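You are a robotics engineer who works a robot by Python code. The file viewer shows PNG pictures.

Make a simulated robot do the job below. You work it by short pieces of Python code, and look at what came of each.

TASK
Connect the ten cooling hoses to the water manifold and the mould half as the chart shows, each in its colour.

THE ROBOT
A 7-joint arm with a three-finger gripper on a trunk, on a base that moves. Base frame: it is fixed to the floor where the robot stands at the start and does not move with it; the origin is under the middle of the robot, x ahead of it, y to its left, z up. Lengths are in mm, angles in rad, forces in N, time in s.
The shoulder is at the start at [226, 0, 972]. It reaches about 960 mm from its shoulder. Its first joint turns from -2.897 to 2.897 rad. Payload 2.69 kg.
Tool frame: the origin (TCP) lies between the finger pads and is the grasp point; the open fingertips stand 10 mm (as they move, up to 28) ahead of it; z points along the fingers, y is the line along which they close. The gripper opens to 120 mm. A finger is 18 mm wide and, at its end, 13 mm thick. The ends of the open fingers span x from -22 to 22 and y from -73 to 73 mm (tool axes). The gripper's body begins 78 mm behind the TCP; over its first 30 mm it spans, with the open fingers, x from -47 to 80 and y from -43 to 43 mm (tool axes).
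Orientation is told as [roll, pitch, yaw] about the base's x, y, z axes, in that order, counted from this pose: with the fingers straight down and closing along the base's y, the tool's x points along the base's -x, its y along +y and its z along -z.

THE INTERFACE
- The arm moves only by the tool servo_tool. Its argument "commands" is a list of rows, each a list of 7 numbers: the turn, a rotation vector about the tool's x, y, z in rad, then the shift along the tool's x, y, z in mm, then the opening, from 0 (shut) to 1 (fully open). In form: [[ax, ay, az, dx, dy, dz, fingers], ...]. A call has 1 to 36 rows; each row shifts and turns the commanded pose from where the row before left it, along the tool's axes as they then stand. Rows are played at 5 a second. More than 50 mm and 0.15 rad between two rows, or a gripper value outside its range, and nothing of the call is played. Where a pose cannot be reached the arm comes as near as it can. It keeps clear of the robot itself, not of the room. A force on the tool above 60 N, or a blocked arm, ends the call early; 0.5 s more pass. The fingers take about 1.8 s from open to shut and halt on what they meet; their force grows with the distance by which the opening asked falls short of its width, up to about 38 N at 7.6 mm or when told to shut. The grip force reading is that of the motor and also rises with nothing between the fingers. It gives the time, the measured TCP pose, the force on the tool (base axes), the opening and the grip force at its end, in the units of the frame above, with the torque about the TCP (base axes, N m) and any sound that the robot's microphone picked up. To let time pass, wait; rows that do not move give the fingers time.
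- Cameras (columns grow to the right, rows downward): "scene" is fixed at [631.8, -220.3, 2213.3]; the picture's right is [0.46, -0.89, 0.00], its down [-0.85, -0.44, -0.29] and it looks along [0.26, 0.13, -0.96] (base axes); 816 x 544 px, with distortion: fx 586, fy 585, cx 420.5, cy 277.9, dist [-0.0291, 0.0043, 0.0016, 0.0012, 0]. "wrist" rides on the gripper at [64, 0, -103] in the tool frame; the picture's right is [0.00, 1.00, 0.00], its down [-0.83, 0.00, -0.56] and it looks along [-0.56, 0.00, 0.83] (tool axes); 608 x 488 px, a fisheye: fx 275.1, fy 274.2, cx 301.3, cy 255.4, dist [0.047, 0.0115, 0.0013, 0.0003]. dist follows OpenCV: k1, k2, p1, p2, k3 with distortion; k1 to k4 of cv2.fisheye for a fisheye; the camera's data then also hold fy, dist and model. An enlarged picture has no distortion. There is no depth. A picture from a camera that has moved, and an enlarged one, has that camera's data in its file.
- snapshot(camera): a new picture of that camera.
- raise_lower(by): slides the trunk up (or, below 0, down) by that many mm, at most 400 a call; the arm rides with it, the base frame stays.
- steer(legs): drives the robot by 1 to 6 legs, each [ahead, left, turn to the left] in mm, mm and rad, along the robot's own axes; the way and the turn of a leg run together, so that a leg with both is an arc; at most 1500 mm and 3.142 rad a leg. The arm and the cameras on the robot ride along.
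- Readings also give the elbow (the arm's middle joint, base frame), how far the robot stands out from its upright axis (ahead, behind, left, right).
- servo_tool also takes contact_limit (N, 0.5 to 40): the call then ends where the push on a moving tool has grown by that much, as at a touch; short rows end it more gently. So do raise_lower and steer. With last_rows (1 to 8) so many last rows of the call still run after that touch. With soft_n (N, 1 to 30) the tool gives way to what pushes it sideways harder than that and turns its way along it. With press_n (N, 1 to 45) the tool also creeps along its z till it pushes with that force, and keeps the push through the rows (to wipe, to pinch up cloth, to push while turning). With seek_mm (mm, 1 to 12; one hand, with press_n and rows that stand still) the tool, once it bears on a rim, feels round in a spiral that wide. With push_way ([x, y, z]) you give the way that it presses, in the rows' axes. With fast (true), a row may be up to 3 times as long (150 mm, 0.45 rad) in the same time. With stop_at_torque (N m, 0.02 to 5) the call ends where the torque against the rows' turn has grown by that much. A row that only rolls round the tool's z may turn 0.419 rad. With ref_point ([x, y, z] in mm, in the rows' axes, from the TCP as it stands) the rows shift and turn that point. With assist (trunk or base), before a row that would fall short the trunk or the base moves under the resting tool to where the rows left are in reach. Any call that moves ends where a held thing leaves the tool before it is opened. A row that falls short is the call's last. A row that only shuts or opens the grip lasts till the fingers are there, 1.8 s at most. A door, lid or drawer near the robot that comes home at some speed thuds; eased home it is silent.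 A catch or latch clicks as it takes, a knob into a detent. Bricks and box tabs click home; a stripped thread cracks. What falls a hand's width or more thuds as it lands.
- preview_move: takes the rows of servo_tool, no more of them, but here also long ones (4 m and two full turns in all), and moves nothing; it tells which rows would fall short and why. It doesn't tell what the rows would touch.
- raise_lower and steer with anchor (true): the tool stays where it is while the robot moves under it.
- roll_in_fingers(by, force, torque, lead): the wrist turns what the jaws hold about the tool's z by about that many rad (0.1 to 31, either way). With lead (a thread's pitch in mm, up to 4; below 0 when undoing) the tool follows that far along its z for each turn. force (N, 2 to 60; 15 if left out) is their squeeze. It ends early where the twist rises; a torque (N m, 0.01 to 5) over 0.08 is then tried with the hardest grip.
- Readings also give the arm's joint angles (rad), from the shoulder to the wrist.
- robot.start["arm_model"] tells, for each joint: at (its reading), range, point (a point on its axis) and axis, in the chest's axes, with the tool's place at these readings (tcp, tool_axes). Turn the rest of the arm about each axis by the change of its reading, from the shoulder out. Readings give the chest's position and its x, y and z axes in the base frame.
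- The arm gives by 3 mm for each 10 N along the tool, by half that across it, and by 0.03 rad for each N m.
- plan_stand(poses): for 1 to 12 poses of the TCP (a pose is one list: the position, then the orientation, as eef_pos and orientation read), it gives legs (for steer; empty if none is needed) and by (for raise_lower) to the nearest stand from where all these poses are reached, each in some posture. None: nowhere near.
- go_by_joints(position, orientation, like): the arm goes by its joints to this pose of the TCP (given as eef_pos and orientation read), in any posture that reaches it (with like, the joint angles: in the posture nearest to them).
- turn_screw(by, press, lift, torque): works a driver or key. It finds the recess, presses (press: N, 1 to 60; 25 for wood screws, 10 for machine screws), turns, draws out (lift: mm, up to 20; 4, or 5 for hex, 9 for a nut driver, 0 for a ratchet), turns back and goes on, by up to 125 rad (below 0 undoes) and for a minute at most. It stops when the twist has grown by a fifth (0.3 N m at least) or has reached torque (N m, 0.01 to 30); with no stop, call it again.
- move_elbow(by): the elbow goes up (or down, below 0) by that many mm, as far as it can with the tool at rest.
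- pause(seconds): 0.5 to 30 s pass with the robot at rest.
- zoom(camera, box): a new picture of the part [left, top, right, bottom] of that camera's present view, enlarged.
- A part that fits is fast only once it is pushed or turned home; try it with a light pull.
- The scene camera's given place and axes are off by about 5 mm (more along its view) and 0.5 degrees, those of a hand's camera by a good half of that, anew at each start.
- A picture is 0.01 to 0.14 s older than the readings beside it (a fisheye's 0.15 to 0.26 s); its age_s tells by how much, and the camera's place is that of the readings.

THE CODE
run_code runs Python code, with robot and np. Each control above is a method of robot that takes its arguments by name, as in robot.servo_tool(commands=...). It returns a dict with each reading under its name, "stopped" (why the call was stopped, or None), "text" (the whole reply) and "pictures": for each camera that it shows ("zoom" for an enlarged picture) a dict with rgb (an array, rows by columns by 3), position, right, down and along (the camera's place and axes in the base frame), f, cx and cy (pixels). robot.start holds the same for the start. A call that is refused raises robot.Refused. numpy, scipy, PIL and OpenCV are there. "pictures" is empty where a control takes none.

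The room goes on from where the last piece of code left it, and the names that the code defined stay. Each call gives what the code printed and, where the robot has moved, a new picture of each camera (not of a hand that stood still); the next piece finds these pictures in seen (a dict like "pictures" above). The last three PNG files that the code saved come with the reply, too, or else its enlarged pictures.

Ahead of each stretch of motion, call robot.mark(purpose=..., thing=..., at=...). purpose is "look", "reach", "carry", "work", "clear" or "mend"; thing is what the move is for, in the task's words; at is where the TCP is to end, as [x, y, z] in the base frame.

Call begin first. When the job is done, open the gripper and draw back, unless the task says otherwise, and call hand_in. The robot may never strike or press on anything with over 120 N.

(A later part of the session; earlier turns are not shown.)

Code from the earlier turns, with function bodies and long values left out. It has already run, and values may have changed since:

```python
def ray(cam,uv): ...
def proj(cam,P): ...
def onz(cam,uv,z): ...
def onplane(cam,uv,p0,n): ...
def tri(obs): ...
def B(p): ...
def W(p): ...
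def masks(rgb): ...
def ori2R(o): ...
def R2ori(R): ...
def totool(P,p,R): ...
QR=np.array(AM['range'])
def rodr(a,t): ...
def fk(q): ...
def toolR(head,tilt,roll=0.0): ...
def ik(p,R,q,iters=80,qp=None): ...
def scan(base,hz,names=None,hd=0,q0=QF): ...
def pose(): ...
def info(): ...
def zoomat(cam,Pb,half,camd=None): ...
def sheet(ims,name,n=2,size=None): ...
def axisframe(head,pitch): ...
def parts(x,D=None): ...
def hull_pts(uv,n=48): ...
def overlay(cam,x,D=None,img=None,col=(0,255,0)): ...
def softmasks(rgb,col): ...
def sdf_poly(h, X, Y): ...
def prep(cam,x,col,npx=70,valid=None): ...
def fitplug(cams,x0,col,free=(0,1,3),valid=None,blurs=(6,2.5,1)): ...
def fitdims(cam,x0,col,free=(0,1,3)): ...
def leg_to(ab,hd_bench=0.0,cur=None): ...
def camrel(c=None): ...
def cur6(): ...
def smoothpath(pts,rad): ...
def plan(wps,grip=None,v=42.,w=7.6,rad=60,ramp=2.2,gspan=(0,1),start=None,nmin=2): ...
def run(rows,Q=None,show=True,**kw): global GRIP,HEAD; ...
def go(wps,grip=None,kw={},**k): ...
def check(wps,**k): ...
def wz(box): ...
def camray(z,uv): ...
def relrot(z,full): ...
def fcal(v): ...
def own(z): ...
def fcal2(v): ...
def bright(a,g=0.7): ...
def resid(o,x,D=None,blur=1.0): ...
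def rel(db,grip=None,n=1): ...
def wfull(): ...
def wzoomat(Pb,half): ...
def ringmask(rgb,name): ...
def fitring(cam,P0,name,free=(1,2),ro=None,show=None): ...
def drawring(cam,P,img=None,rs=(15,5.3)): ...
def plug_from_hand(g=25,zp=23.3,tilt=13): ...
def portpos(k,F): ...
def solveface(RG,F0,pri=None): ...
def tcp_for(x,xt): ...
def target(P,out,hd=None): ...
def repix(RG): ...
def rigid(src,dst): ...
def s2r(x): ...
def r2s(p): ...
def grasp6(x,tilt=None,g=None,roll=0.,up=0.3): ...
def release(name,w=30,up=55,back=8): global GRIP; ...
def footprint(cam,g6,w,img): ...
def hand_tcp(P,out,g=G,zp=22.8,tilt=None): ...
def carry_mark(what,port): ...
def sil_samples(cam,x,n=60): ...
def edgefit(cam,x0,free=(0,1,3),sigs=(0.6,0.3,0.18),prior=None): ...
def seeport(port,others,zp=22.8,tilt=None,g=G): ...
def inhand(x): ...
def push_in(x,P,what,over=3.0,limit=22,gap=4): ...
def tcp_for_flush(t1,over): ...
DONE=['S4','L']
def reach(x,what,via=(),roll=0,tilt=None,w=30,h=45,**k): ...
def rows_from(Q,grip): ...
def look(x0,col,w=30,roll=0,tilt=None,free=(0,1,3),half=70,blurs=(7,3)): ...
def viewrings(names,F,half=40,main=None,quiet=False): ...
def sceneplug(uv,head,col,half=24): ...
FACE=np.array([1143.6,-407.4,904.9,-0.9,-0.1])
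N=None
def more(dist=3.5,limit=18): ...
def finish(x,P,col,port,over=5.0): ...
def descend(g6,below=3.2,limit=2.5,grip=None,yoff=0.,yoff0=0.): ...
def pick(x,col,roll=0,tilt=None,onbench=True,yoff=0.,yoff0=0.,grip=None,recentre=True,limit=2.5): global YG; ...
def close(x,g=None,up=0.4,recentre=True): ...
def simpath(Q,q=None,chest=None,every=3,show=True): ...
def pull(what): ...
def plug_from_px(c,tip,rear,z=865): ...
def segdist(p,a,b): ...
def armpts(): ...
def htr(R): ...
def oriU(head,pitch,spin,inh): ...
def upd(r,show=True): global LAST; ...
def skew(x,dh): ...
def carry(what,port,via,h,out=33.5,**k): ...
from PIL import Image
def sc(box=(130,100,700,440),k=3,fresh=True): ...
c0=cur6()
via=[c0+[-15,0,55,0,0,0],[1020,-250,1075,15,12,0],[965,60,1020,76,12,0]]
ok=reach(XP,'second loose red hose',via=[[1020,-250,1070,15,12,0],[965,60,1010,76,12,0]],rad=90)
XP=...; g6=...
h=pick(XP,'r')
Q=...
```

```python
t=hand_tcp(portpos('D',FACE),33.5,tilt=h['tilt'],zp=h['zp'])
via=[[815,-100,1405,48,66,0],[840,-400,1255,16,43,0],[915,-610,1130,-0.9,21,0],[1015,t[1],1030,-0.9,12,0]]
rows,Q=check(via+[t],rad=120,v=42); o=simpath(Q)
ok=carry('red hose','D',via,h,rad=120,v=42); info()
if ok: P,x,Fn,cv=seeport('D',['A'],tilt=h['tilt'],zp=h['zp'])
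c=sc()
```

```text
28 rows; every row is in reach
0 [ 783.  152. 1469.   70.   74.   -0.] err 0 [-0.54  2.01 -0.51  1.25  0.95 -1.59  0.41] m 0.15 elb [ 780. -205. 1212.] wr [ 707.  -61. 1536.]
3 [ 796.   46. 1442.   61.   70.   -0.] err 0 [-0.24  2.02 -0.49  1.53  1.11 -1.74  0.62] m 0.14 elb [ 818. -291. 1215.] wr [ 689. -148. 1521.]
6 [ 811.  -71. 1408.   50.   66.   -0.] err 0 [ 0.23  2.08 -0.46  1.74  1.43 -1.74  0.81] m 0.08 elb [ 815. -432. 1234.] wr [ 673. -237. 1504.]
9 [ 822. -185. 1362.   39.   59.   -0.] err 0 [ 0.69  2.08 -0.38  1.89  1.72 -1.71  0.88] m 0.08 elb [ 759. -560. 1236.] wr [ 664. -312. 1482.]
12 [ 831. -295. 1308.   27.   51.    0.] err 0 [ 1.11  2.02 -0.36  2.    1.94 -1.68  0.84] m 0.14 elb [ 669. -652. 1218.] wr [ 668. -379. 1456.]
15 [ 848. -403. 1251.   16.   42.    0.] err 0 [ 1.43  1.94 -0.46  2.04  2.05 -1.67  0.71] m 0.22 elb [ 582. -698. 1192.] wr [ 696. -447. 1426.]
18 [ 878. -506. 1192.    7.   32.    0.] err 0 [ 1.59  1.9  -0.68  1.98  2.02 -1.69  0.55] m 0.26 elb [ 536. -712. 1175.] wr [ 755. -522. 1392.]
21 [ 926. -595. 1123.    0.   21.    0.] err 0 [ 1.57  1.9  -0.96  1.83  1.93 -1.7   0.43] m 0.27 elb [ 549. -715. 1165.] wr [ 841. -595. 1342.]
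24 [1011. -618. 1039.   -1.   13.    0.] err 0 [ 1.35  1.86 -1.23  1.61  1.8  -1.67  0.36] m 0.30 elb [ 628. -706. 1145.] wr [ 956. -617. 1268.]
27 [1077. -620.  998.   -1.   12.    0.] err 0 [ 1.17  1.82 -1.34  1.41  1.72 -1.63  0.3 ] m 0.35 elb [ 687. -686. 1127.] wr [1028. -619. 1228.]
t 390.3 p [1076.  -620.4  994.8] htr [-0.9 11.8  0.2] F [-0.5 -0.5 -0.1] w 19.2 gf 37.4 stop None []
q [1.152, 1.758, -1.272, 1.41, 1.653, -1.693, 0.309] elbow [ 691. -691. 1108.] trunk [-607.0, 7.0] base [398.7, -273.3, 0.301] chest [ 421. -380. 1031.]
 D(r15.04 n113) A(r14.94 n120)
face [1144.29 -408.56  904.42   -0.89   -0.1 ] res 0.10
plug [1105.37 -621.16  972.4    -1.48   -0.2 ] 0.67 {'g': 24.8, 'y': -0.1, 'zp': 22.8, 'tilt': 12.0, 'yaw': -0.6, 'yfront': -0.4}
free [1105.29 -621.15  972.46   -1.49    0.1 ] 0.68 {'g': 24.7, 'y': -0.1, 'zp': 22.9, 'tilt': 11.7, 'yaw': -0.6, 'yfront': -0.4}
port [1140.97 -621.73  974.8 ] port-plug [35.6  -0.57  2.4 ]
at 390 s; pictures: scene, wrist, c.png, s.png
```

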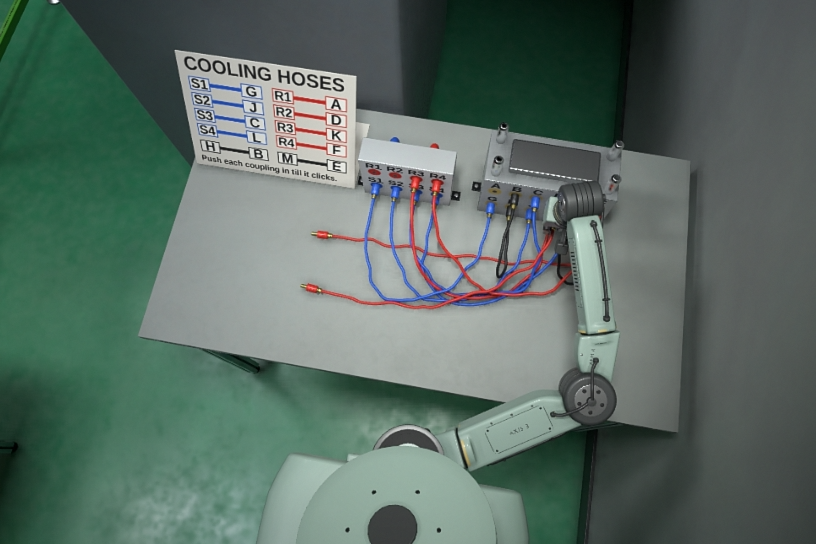

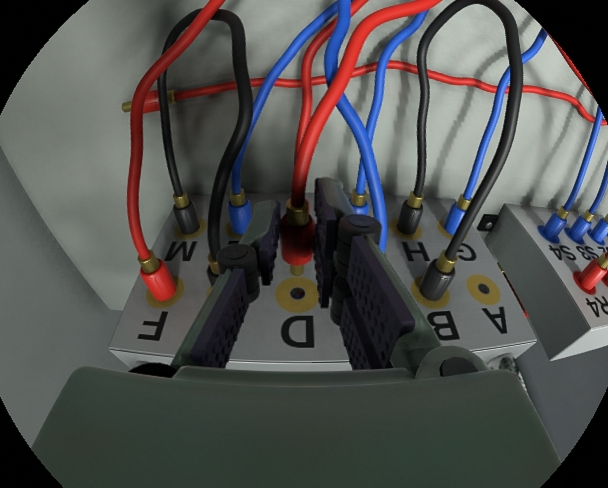

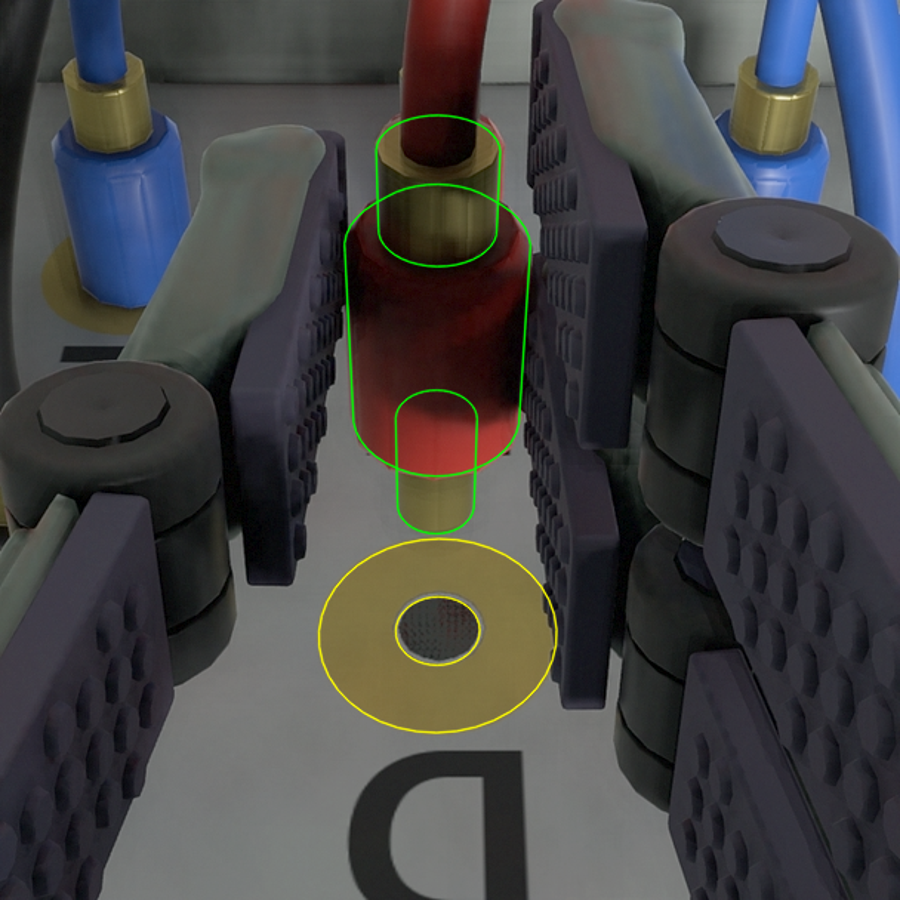

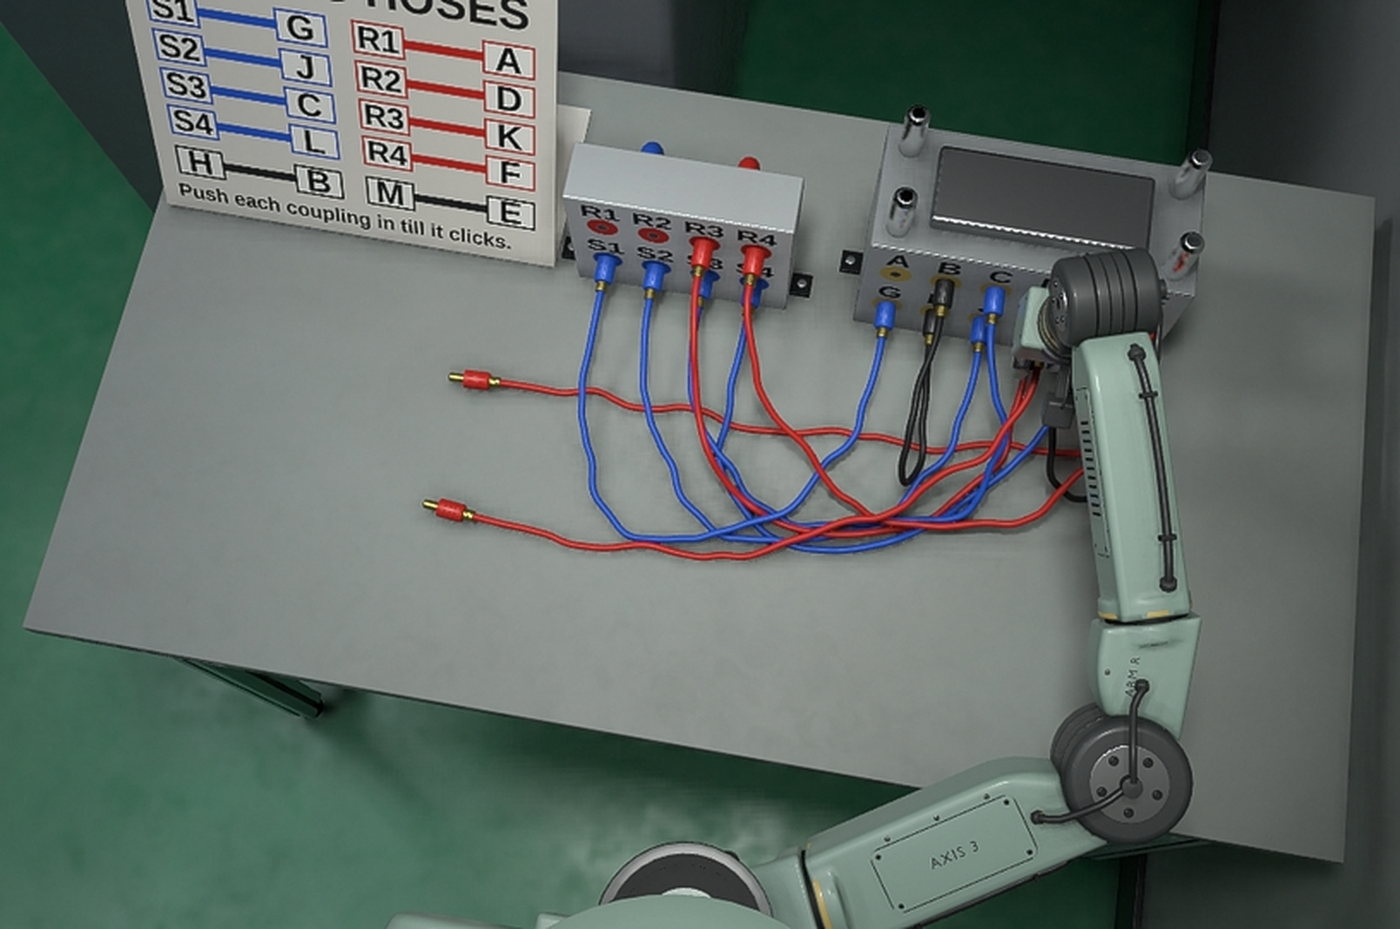

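```python
P,x,Fn,cv=seeport('D',['A'],tilt=h['tilt'],zp=h['zp'])
dd=P-x[:3]
if 30<dd[0]<39 and abs(dd[1])<4 and abs(dd[2])<4:
    ok=finish(x,P,'r','D'); print(ok,DONE)
seen['scene']=robot.snapshot(camera='scene')['pictures']['scene']
SS=zoomat('scene',B(onz(seen['scene'],(319,290),865)),40,camd=seen['scene']); Image.fromarray(SS['rgb']).save('s.png')
```

```text
D(r15.04 n113) A(r14.94 n120)
face [1144.29 -408.56  904.42   -0.89   -0.1 ] res 0.10
plug [1105.36 -621.17  972.4    -1.5    -0.2 ] 0.67 {'g': 24.8, 'y': -0.1, 'zp': 22.8, 'tilt': 12.0, 'yaw': -0.6, 'yfront': -0.4}
free [1105.3  -621.16  972.46   -1.51    0.06] 0.68 {'g': 24.7, 'y': -0.1, 'zp': 22.8, 'tilt': 11.7, 'yaw': -0.6, 'yfront': -0.4}
port [1140.97 -621.73  974.8 ] port-plug [35.61 -0.56  2.4 ]
t 393.2 p [1111.8 -620.6  998.6] htr [-0.4 11.2  0.1] F [-20.8   2.5  -1.8] w 19.2 gf 37.7 stop None ['heard: snap']
short of flush by [-0.3 -0.7 -1.5] torque [0.11 0.43 0.07]
pull 10.5 mm: force 7.3 N, moved -2.0 mm HOLDS None []
True ['S4', 'L', 'J', 'S2', 'S3', 'K', 'R3', 'M', 'E', 'S1', 'G', 'H', 'B', 'C', 'F', 'R4', 'D']
at 394 s; pictures: scene, wrist, c.png, in.png, s.png
```

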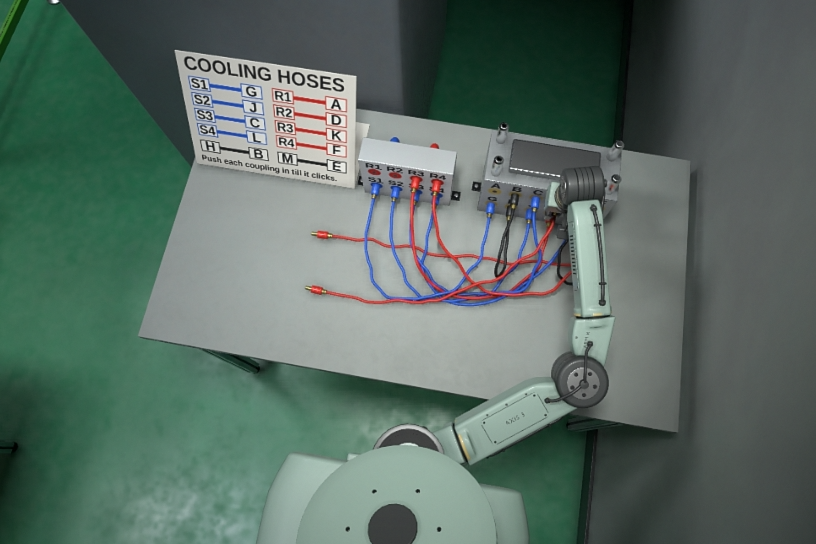

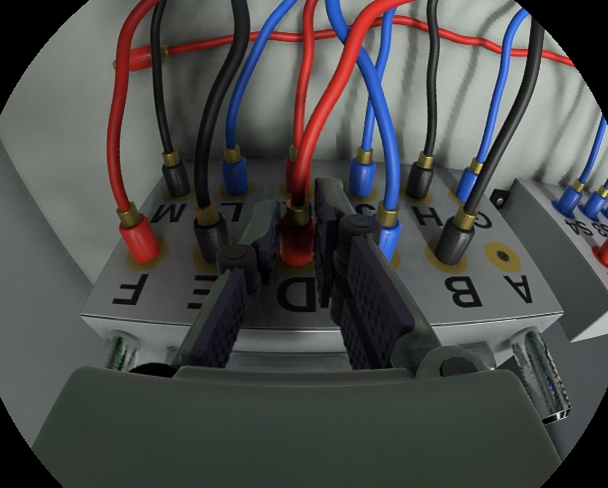

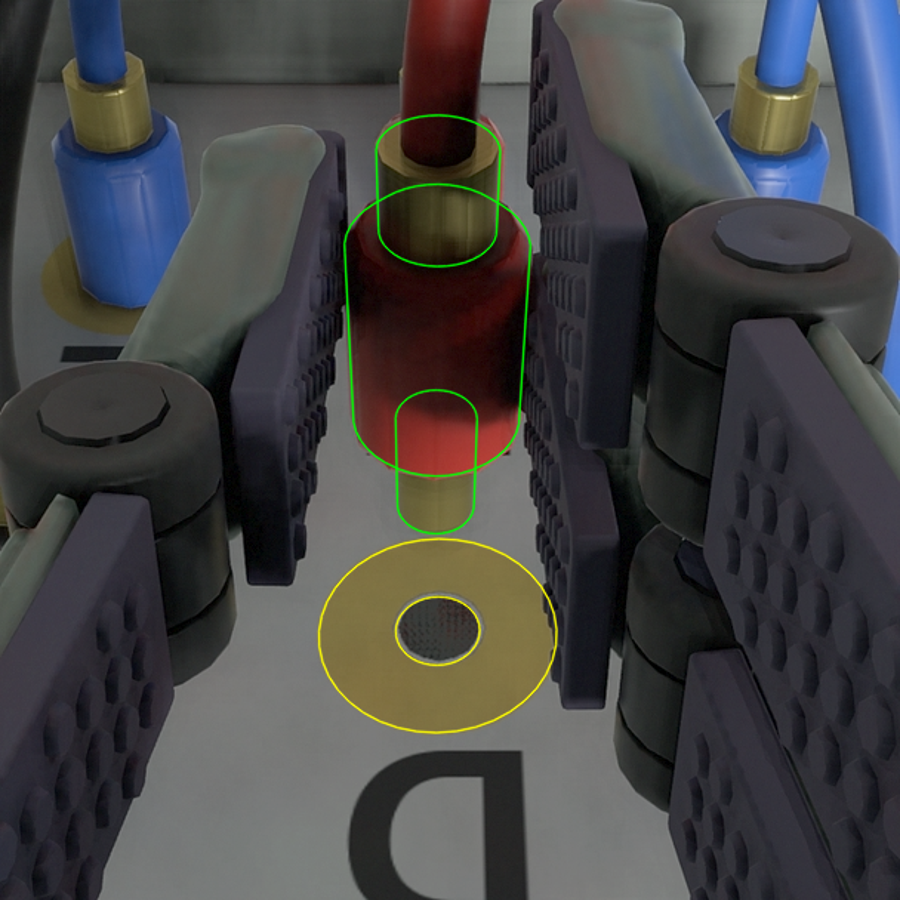

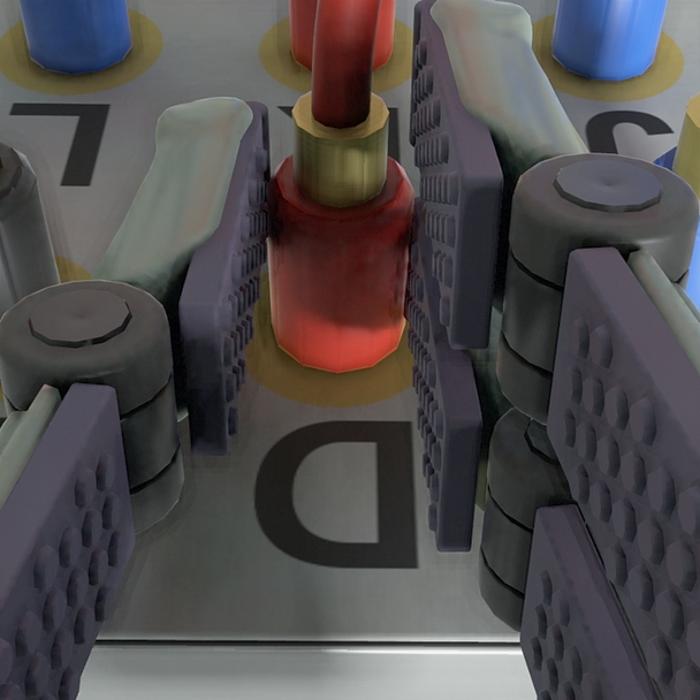

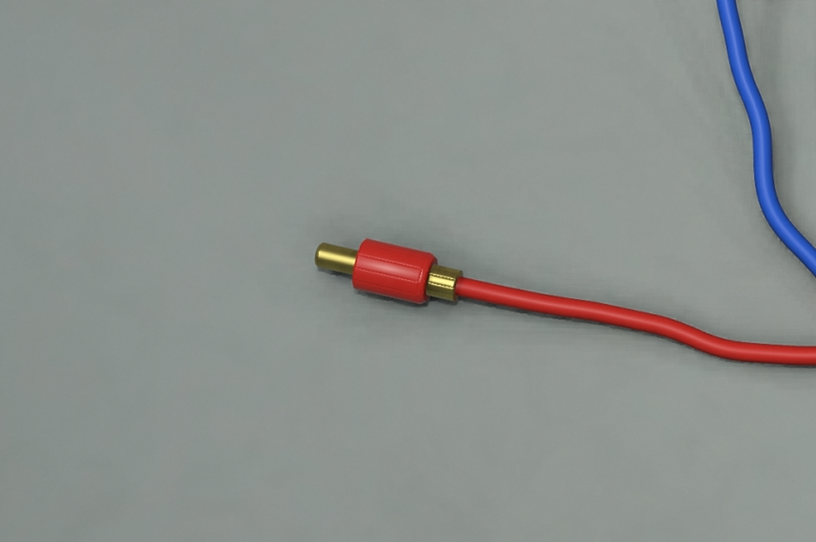

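```python
XP=sceneplug((317,290),89,'r')
release('red coupling in D',back=15,up=55)
ok=reach(XP,'free end of the red hose from D',via=[[1020,-540,1085,14,12,0],[900,-220,1010,74,12,0]],rad=90)
if ok: XP,g6,c=look(XP,'r')
```

```text
scene plug [866.28 -78.25 865.    86.64   0.  ] 0.93 -> robot [874.53 -81.27 860.4   85.61   0.  ]
t 396.8 p [1092.8 -620.2 1052.5] htr [-0.5 12.1 -0.2] F [ 0.3  0.  -0.3] w 29.3 gf 0.1 stop None []
t 400.5 p [ 870.3 -111.1  930.7] htr [85.5 12.1 -0.3] F [-0.   0.3 -0.2] w 29.3 gf 0.0 stop None []
q [0.485, 1.742, -1.314, 2.065, 1.813, -1.501, 0.122] elbow [ 849. -512. 1099.] trunk [-608.0, 5.0] base [398.7, -273.3, 0.301] chest [ 420. -380. 1032.]
plug [873.89 -81.38 860.4   85.63   0.  ] 0.81 | all free [873.89 -81.37 860.44  85.63   1.  ] 0.79 | vs guess [-0.65 -0.11  0.    0.02  0.  ]
at 401 s; pictures: scene, wrist, s.png, c.png
```

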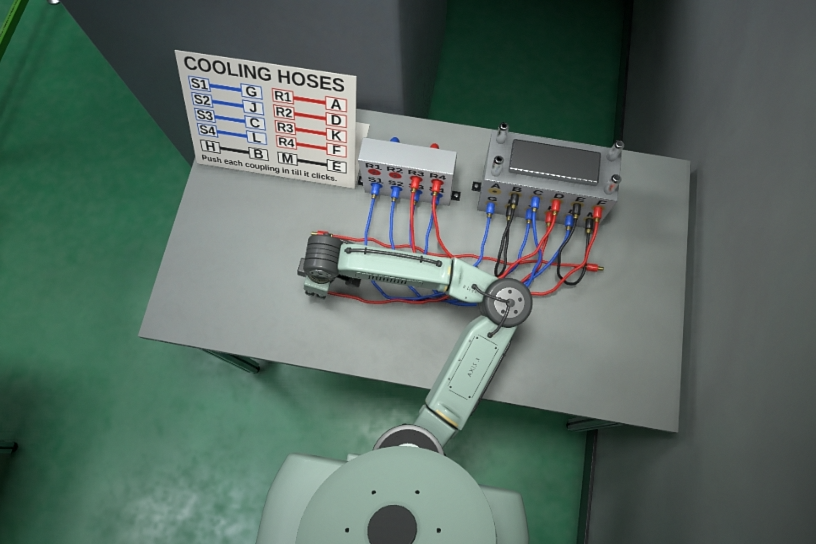

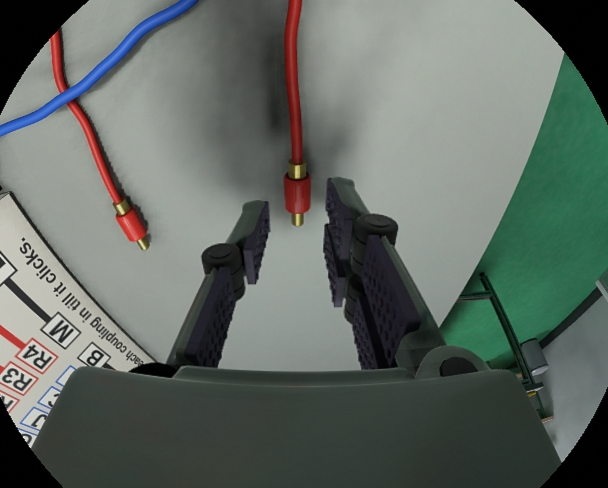

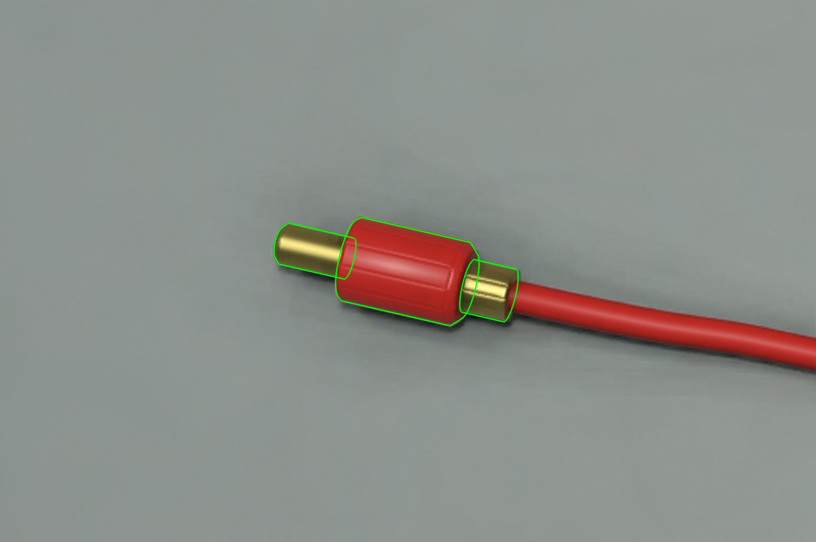

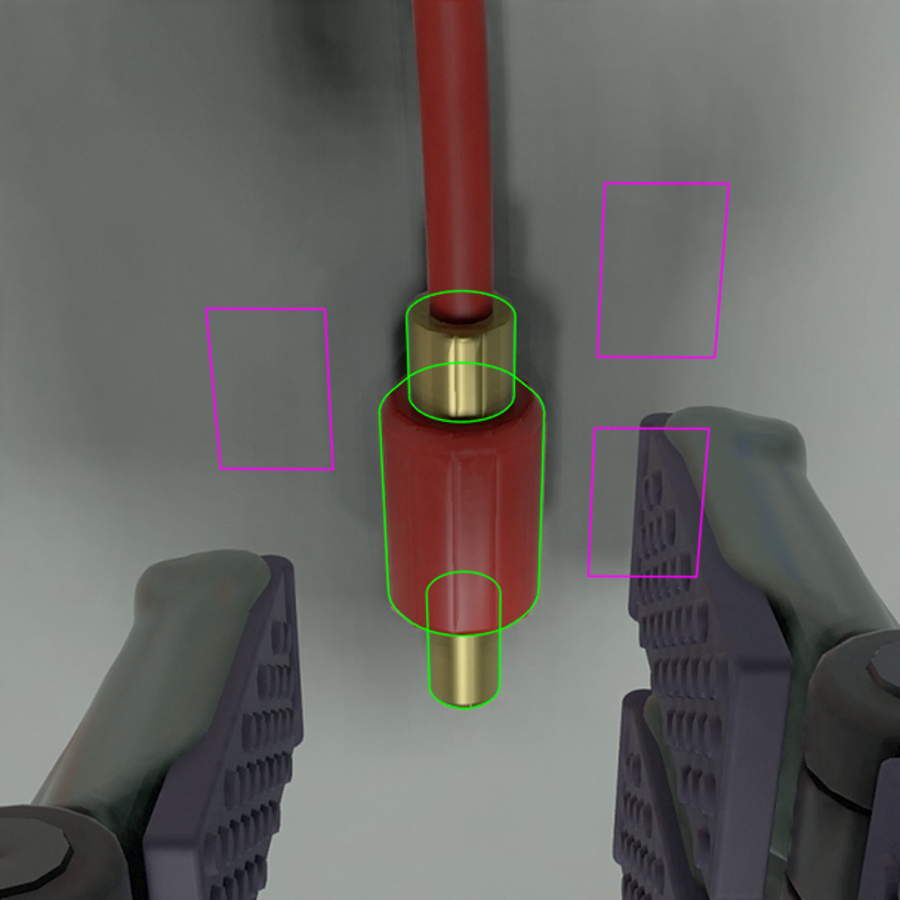

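```python
h=pick(XP,'r')
if h:
    ok=carry('red hose from D','R2',[[872,-140,955,80,N,0],[930,-235,1030,36,N,0],[1020,N,1025,N,N,0]],h,rad=80); info()
    if ok: P,x,Fn,cv=seeport('R2',['R1','A'],tilt=h['tilt'],zp=h['zp'])
```

```text
descend: dz -1.4 touch [0.5 0.2 0.6]
at grasp [873.39 -80.54 859.02  85.73   0.  ] 0.82 {'g': 24.9, 'y': 0.8, 'zp': 22.8, 'tilt': 12.1, 'yaw': -0.3, 'yfront': 0.7} free z 860.3
t 404.9 p [ 872.1 -110.2  881.2] htr [86.  12.1  0.2] F [ 0.4 -0.1  0. ] w 19.5 gf 37.3 stop None []
t 408.8 p [1082.2 -243.4  998. ] htr [-0.8 12.1  0. ] F [-0.1  0.3  0.1] w 19.5 gf 37.5 stop None []
q [0.552, 1.92, -1.41, 1.536, 1.735, -1.627, 1.031] elbow [ 824. -530. 1156.] trunk [-605.0, 8.0] base [398.7, -273.3, 0.301] chest [ 420. -381. 1029.]
 R2(r14.98 n84) R1(r15.17 n34) A(r15.39 n116)
face [1142.49 -407.93  906.03   -0.94   -0.08] res 0.13
plug [1112.02 -244.33  975.7    -1.47   -0.01] 0.69 {'g': 25.0, 'y': -0.2, 'zp': 22.8, 'tilt': 12.1, 'yaw': -0.7, 'yfront': -0.5}
free [1111.12 -244.24  976.53   -1.56    0.36] 0.70 {'g': 24.3, 'y': -0.1, 'zp': 22.1, 'tilt': 11.7, 'yaw': -0.8, 'yfront': -0.5}
port [1145.21 -242.85  975.81] port-plug [33.19  1.48  0.11]
at 409 s; pictures: scene, wrist, g.png, c.png
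```

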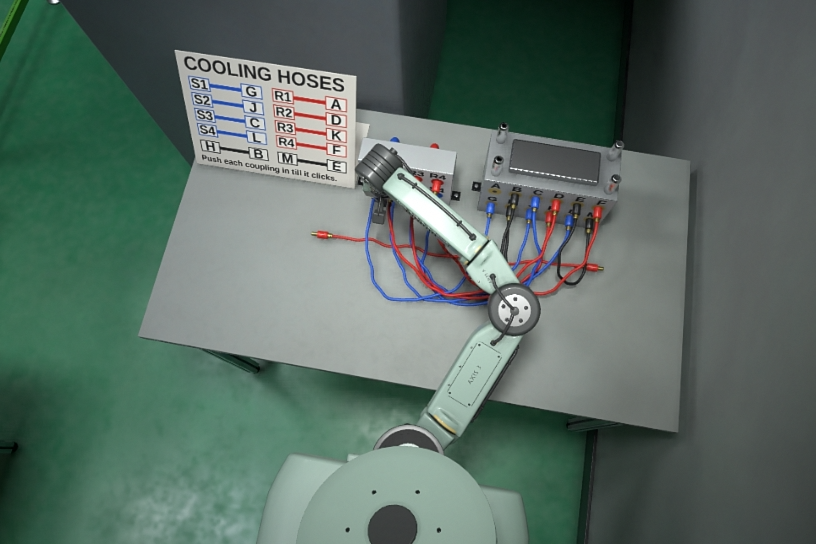

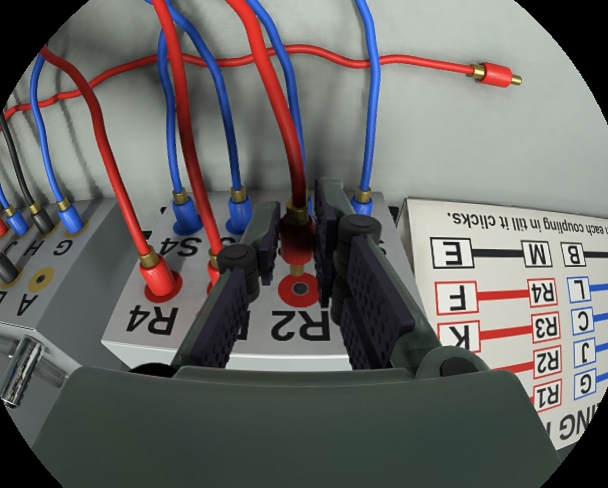

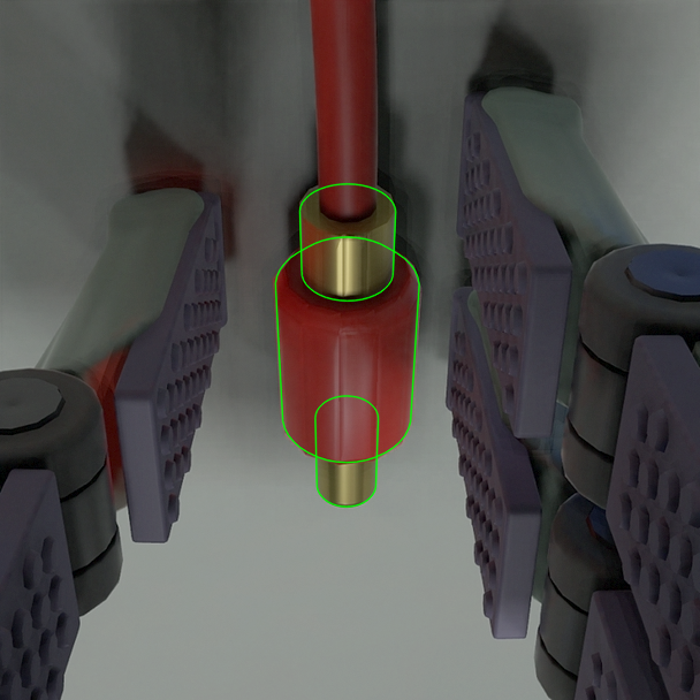

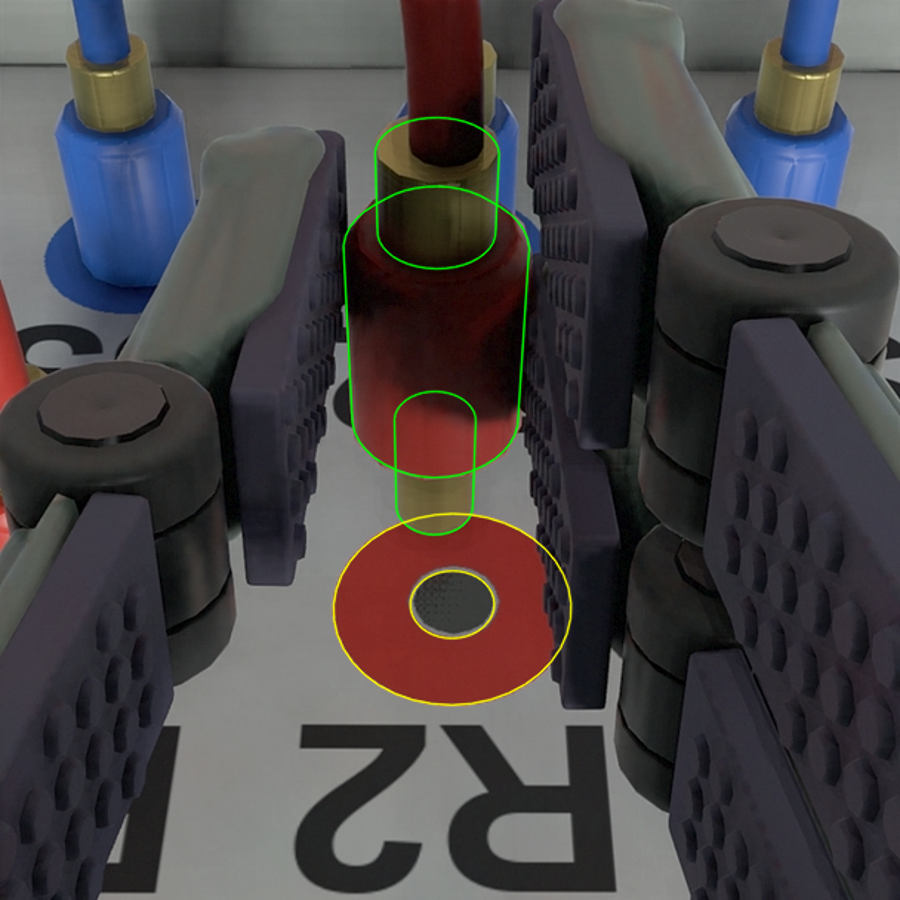

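```python
P,x,Fn,cv=seeport('R2',['A'],tilt=h['tilt'],zp=h['zp'])
dd=P-x[:3]
if 30<dd[0]<39 and abs(dd[1])<4 and abs(dd[2])<4:
    ok=finish(x,P,'r','R2'); print(ok,DONE)
seen['scene']=robot.snapshot(camera='scene')['pictures']['scene']
XP=sceneplug((322,235),91,'r')
```

```text
R2(r14.98 n84) A(r15.38 n116)
face [1142.49 -407.93  906.03   -0.94   -0.08] res 0.13
plug [1112.03 -244.33  975.7    -1.48   -0.01] 0.69 {'g': 25.0, 'y': -0.2, 'zp': 22.8, 'tilt': 12.1, 'yaw': -0.7, 'yfront': -0.5}
free [1110.9  -244.18  976.72   -1.48    0.2 ] 0.70 {'g': 24.1, 'y': -0.1, 'zp': 21.8, 'tilt': 11.9, 'yaw': -0.7, 'yfront': -0.4}
port [1145.21 -242.85  975.81] port-plug [33.18  1.48  0.11]
t 411.7 p [1116.1 -240.7  997.4] htr [-0.2 11.2 -0.2] F [-13.2  -3.2  -2.2] w 19.5 gf 37.8 stop None ['heard: snap']
short of flush by [-0.7 -1.5  0.7] torque [-0.03  0.3  -0.06]
pull 8.7 mm: force 7.5 N, moved -0.9 mm HOLDS None []
True ['S4', 'L', 'J', 'S2', 'S3', 'K', 'R3', 'M', 'E', 'S1', 'G', 'H', 'B', 'C', 'F', 'R4', 'D', 'R2']
scene plug [1005.51  -61.06  865.     92.35    0.  ] 0.94 -> robot [1014.05  -66.58  860.4    91.32    0.  ]
at 413 s; pictures: scene, wrist, c.png, in.png, s.png
```

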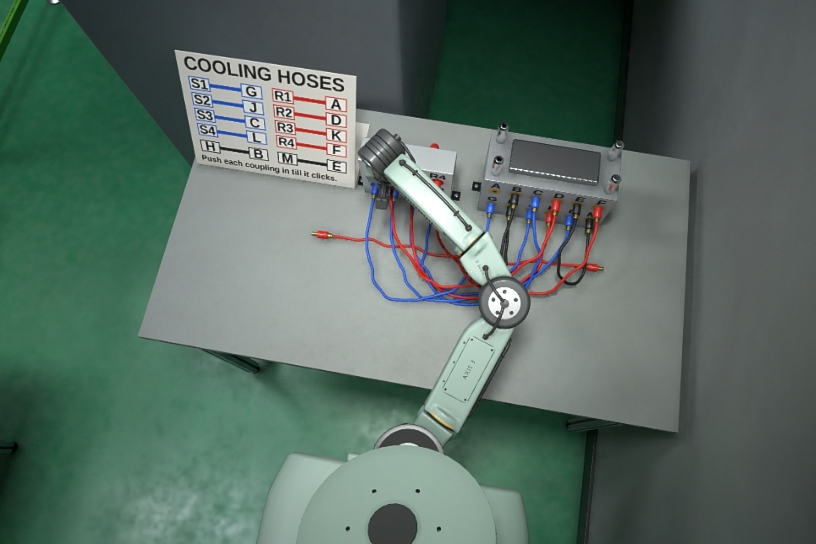

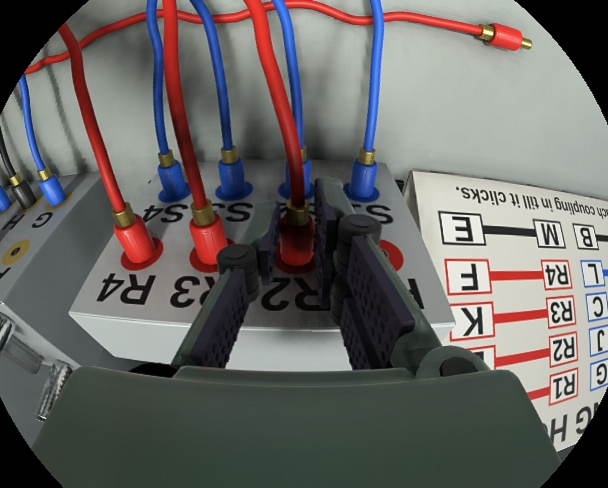

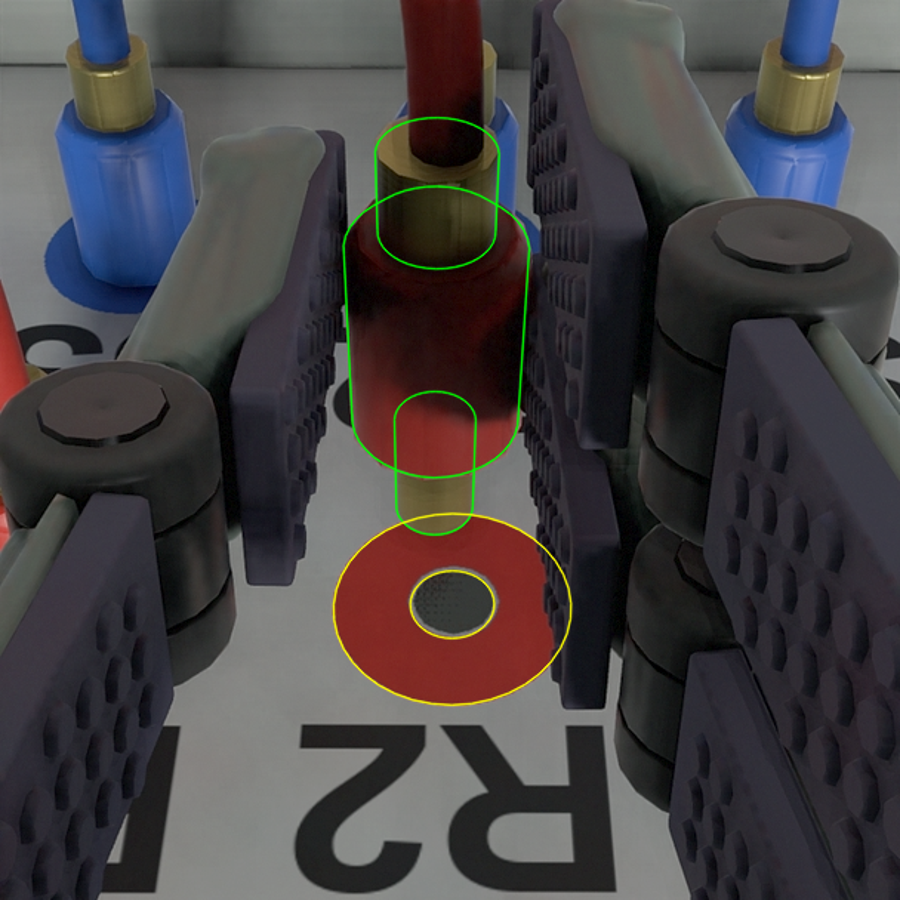

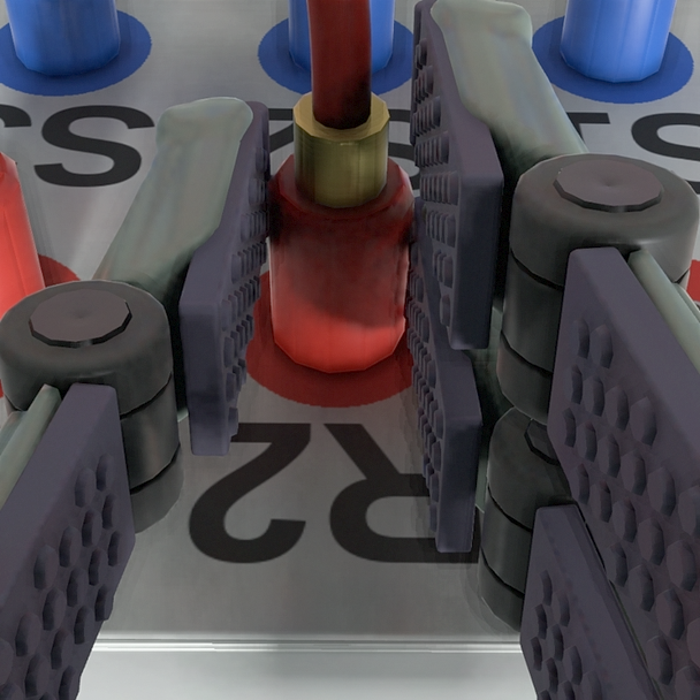

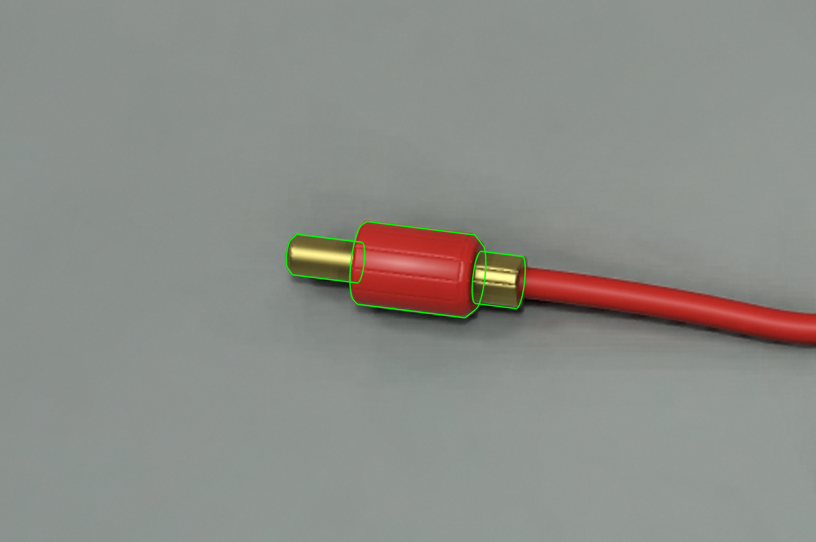

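```python
release('red coupling in R2',back=15,up=55)
via=[[1035,-150,1055,48,12,0],[1015,-98,985,86,12,0]]
g6=grasp6(XP); rows,Q=check(via+[g6+[0,0,45,0,0,0]],rad=60); o=simpath(Q)
ok=reach(XP,'last loose red hose',via=via,rad=60)
if ok: XP,g6,c=look(XP,'r')
```

```text
t 415.1 p [1096.6 -239.4 1053.9] htr [-0.3 12.  -0.2] F [-0.   0.5  0.2] w 29.5 gf 0.0 stop None []
15 rows; every row is in reach
0 [1094. -236. 1054.    1.   12.   -0.] err 0 [ 0.48  1.94 -1.33  1.37  1.73 -1.75  0.92] m 0.22 elb [ 830. -503. 1168.] wr [1046. -237. 1284.]
3 [1070. -200. 1054.   21.   12.   -0.] err 0 [ 0.46  1.92 -1.28  1.44  1.75 -1.73  0.68] m 0.25 elb [ 835. -500. 1160.] wr [1024. -217. 1285.]
6 [1044. -161. 1048.   43.   12.   -0.] err 0 [ 0.43  1.89 -1.25  1.48  1.79 -1.71  0.39] m 0.28 elb [ 842. -490. 1152.] wr [1008. -194. 1279.]
9 [1026. -127. 1024.   65.   12.   -0.] err 0 [ 0.38  1.84 -1.27  1.5   1.82 -1.67  0.07] m 0.32 elb [ 852. -477. 1136.] wr [1005. -171. 1254.]
12 [1016. -100.  964.   87.   12.    0.] err 0 [ 0.34  1.76 -1.34  1.53  1.81 -1.6  -0.28] m 0.40 elb [ 863. -465. 1105.] wr [1013. -148. 1195.]
14 [1015.  -97.  928.   91.   12.    0.] err 0 [ 0.34  1.72 -1.39  1.55  1.79 -1.56 -0.35] m 0.45 elb [ 866. -467. 1088.] wr [1016. -146. 1158.]
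t 418.6 p [1014.7  -96.2  927.3] htr [91.3 12.  -0.3] F [-0.1  0.7 -0.5] w 29.5 gf 0.0 stop None []
q [0.333, 1.681, -1.346, 1.552, 1.747, -1.597, -0.346] elbow [ 868. -464. 1073.] trunk [-606.0, 7.0] base [398.7, -273.3, 0.301] chest [ 420. -380. 1026.]
plug [1014.1   -64.11  860.4    91.54    0.  ] 0.84 | all free [1014.09  -64.51  860.97   91.55    0.85] 0.82 | vs guess [0.05 2.47 0.   0.22 0.  ]
at 419 s; pictures: scene, wrist, c.png
```

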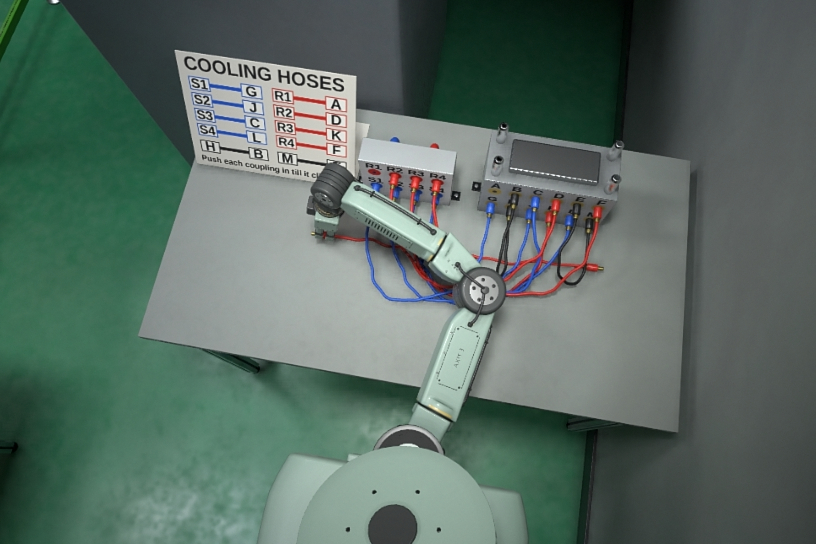

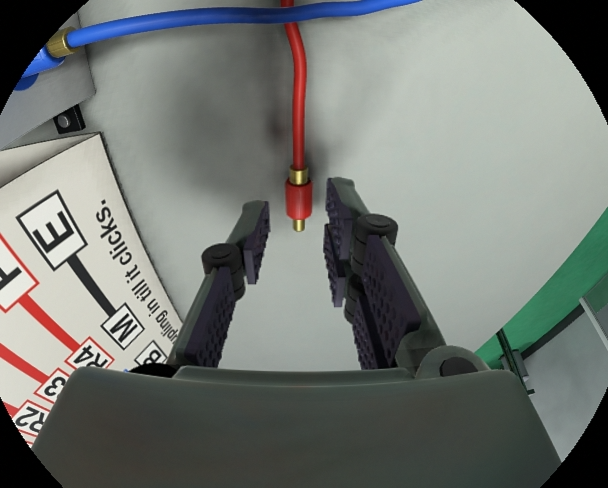

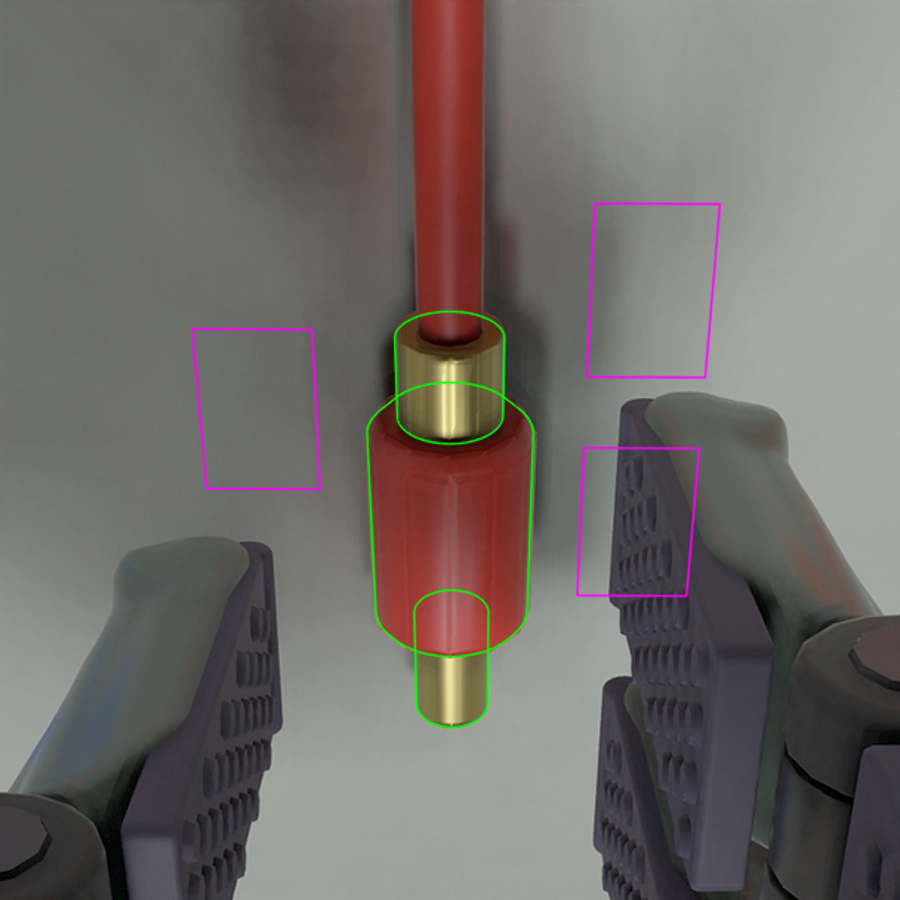

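```python
h=pick(XP,'r')
if h:
    wps=[[1012,-70,912,91,12,0],[950,215,960,90,20,0],[860,270,1200,88,43,0],[795,265,1380,86,62,0],[765,240,1475,80,74,0]]
    rows,Q=check(wps,rad=100,v=34); o=simpath(Q); print(QR)
```

```text
descend: dz 0.4 touch [-0.1 -0.3  1.1]
at grasp [1013.42  -65.74  860.82   91.37    0.  ] 0.87 {'g': 25.0, 'y': 1.1, 'zp': 22.8, 'tilt': 11.9, 'yaw': 0.2, 'yfront': 1.2} free z 862.1
t 422.7 p [1015.3  -95.5  882.6] htr [91.8 11.9  0.2] F [-0.1 -0.8 -0.1] w 19.2 gf 35.3 stop None []
28 rows; every row is in reach
0 [1015.  -90.  888.   92.   12.    0.] err 0 [ 0.33  1.65 -1.42  1.57  1.73 -1.53 -0.35] m 0.48 elb [ 870. -465. 1061.] wr [1017. -139. 1119.]
3 [999. -10. 921.  91.  14.   0.] err 0 [ 0.15  1.7  -1.4   1.45  1.75 -1.53 -0.26] m 0.46 elb [ 878. -399. 1079.] wr [1000.  -65. 1150.]
6 [978.  87. 938.  90.  16.   0.] err 0 [-0.09  1.71 -1.38  1.26  1.7  -1.52 -0.21] m 0.46 elb [ 872. -315. 1081.] wr [ 978.   21. 1164.]
9 [954. 180. 966.  90.  20.   0.] err 0 [-0.33  1.72 -1.33  1.    1.64 -1.51 -0.21] m 0.45 elb [ 845. -231. 1087.] wr [ 954.   99. 1187.]
12 [ 920.  233. 1041.   89.   28.    0.] err 0 [-0.46  1.77 -1.2   0.9   1.58 -1.5  -0.17] m 0.40 elb [ 820. -195. 1109.] wr [ 918.  124. 1250.]
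15 [ 885.  254. 1133.   89.   37.    0.] err 0 [-0.51  1.82 -1.04  0.89  1.5  -1.5  -0.09] m 0.34 elb [ 806. -184. 1132.] wr [ 881.  114. 1322.]
18 [ 850.  266. 1227.   88.   46.    0.] err 0 [-0.59  1.87 -0.86  0.87  1.37 -1.5  -0.03] m 0.29 elb [ 786. -171. 1155.] wr [ 844.   97. 1391.]
21 [ 816.  266. 1321.   87.   56.    0.] err 0 [-0.67  1.93 -0.67  0.86  1.2  -1.5   0.02] m 0.24 elb [ 763. -159. 1178.] wr [ 804.   72. 1453.]
24 [ 784.  254. 1416.   83.   67.    0.] err 0 [-0.77  1.99 -0.49  0.87  0.96 -1.49  0.08] m 0.18 elb [ 736. -147. 1200.] wr [ 759.   40. 1509.]
27 [ 765.  240. 1475.   80.   74.    0.] err 0 [-0.88  2.02 -0.34  0.88  0.71 -1.49  0.09] m 0.15 elb [ 710. -134. 1212.] wr [ 726.   17. 1540.]
[[-2.86  2.86]
 [-1.15  2.16]
 [-2.57  2.57]
 [ 0.03  2.57]
 [-2.86  2.86]
 [-2.01  2.01]
 [-3.    3.  ]]
at 423 s; pictures: scene, wrist, g.png
```

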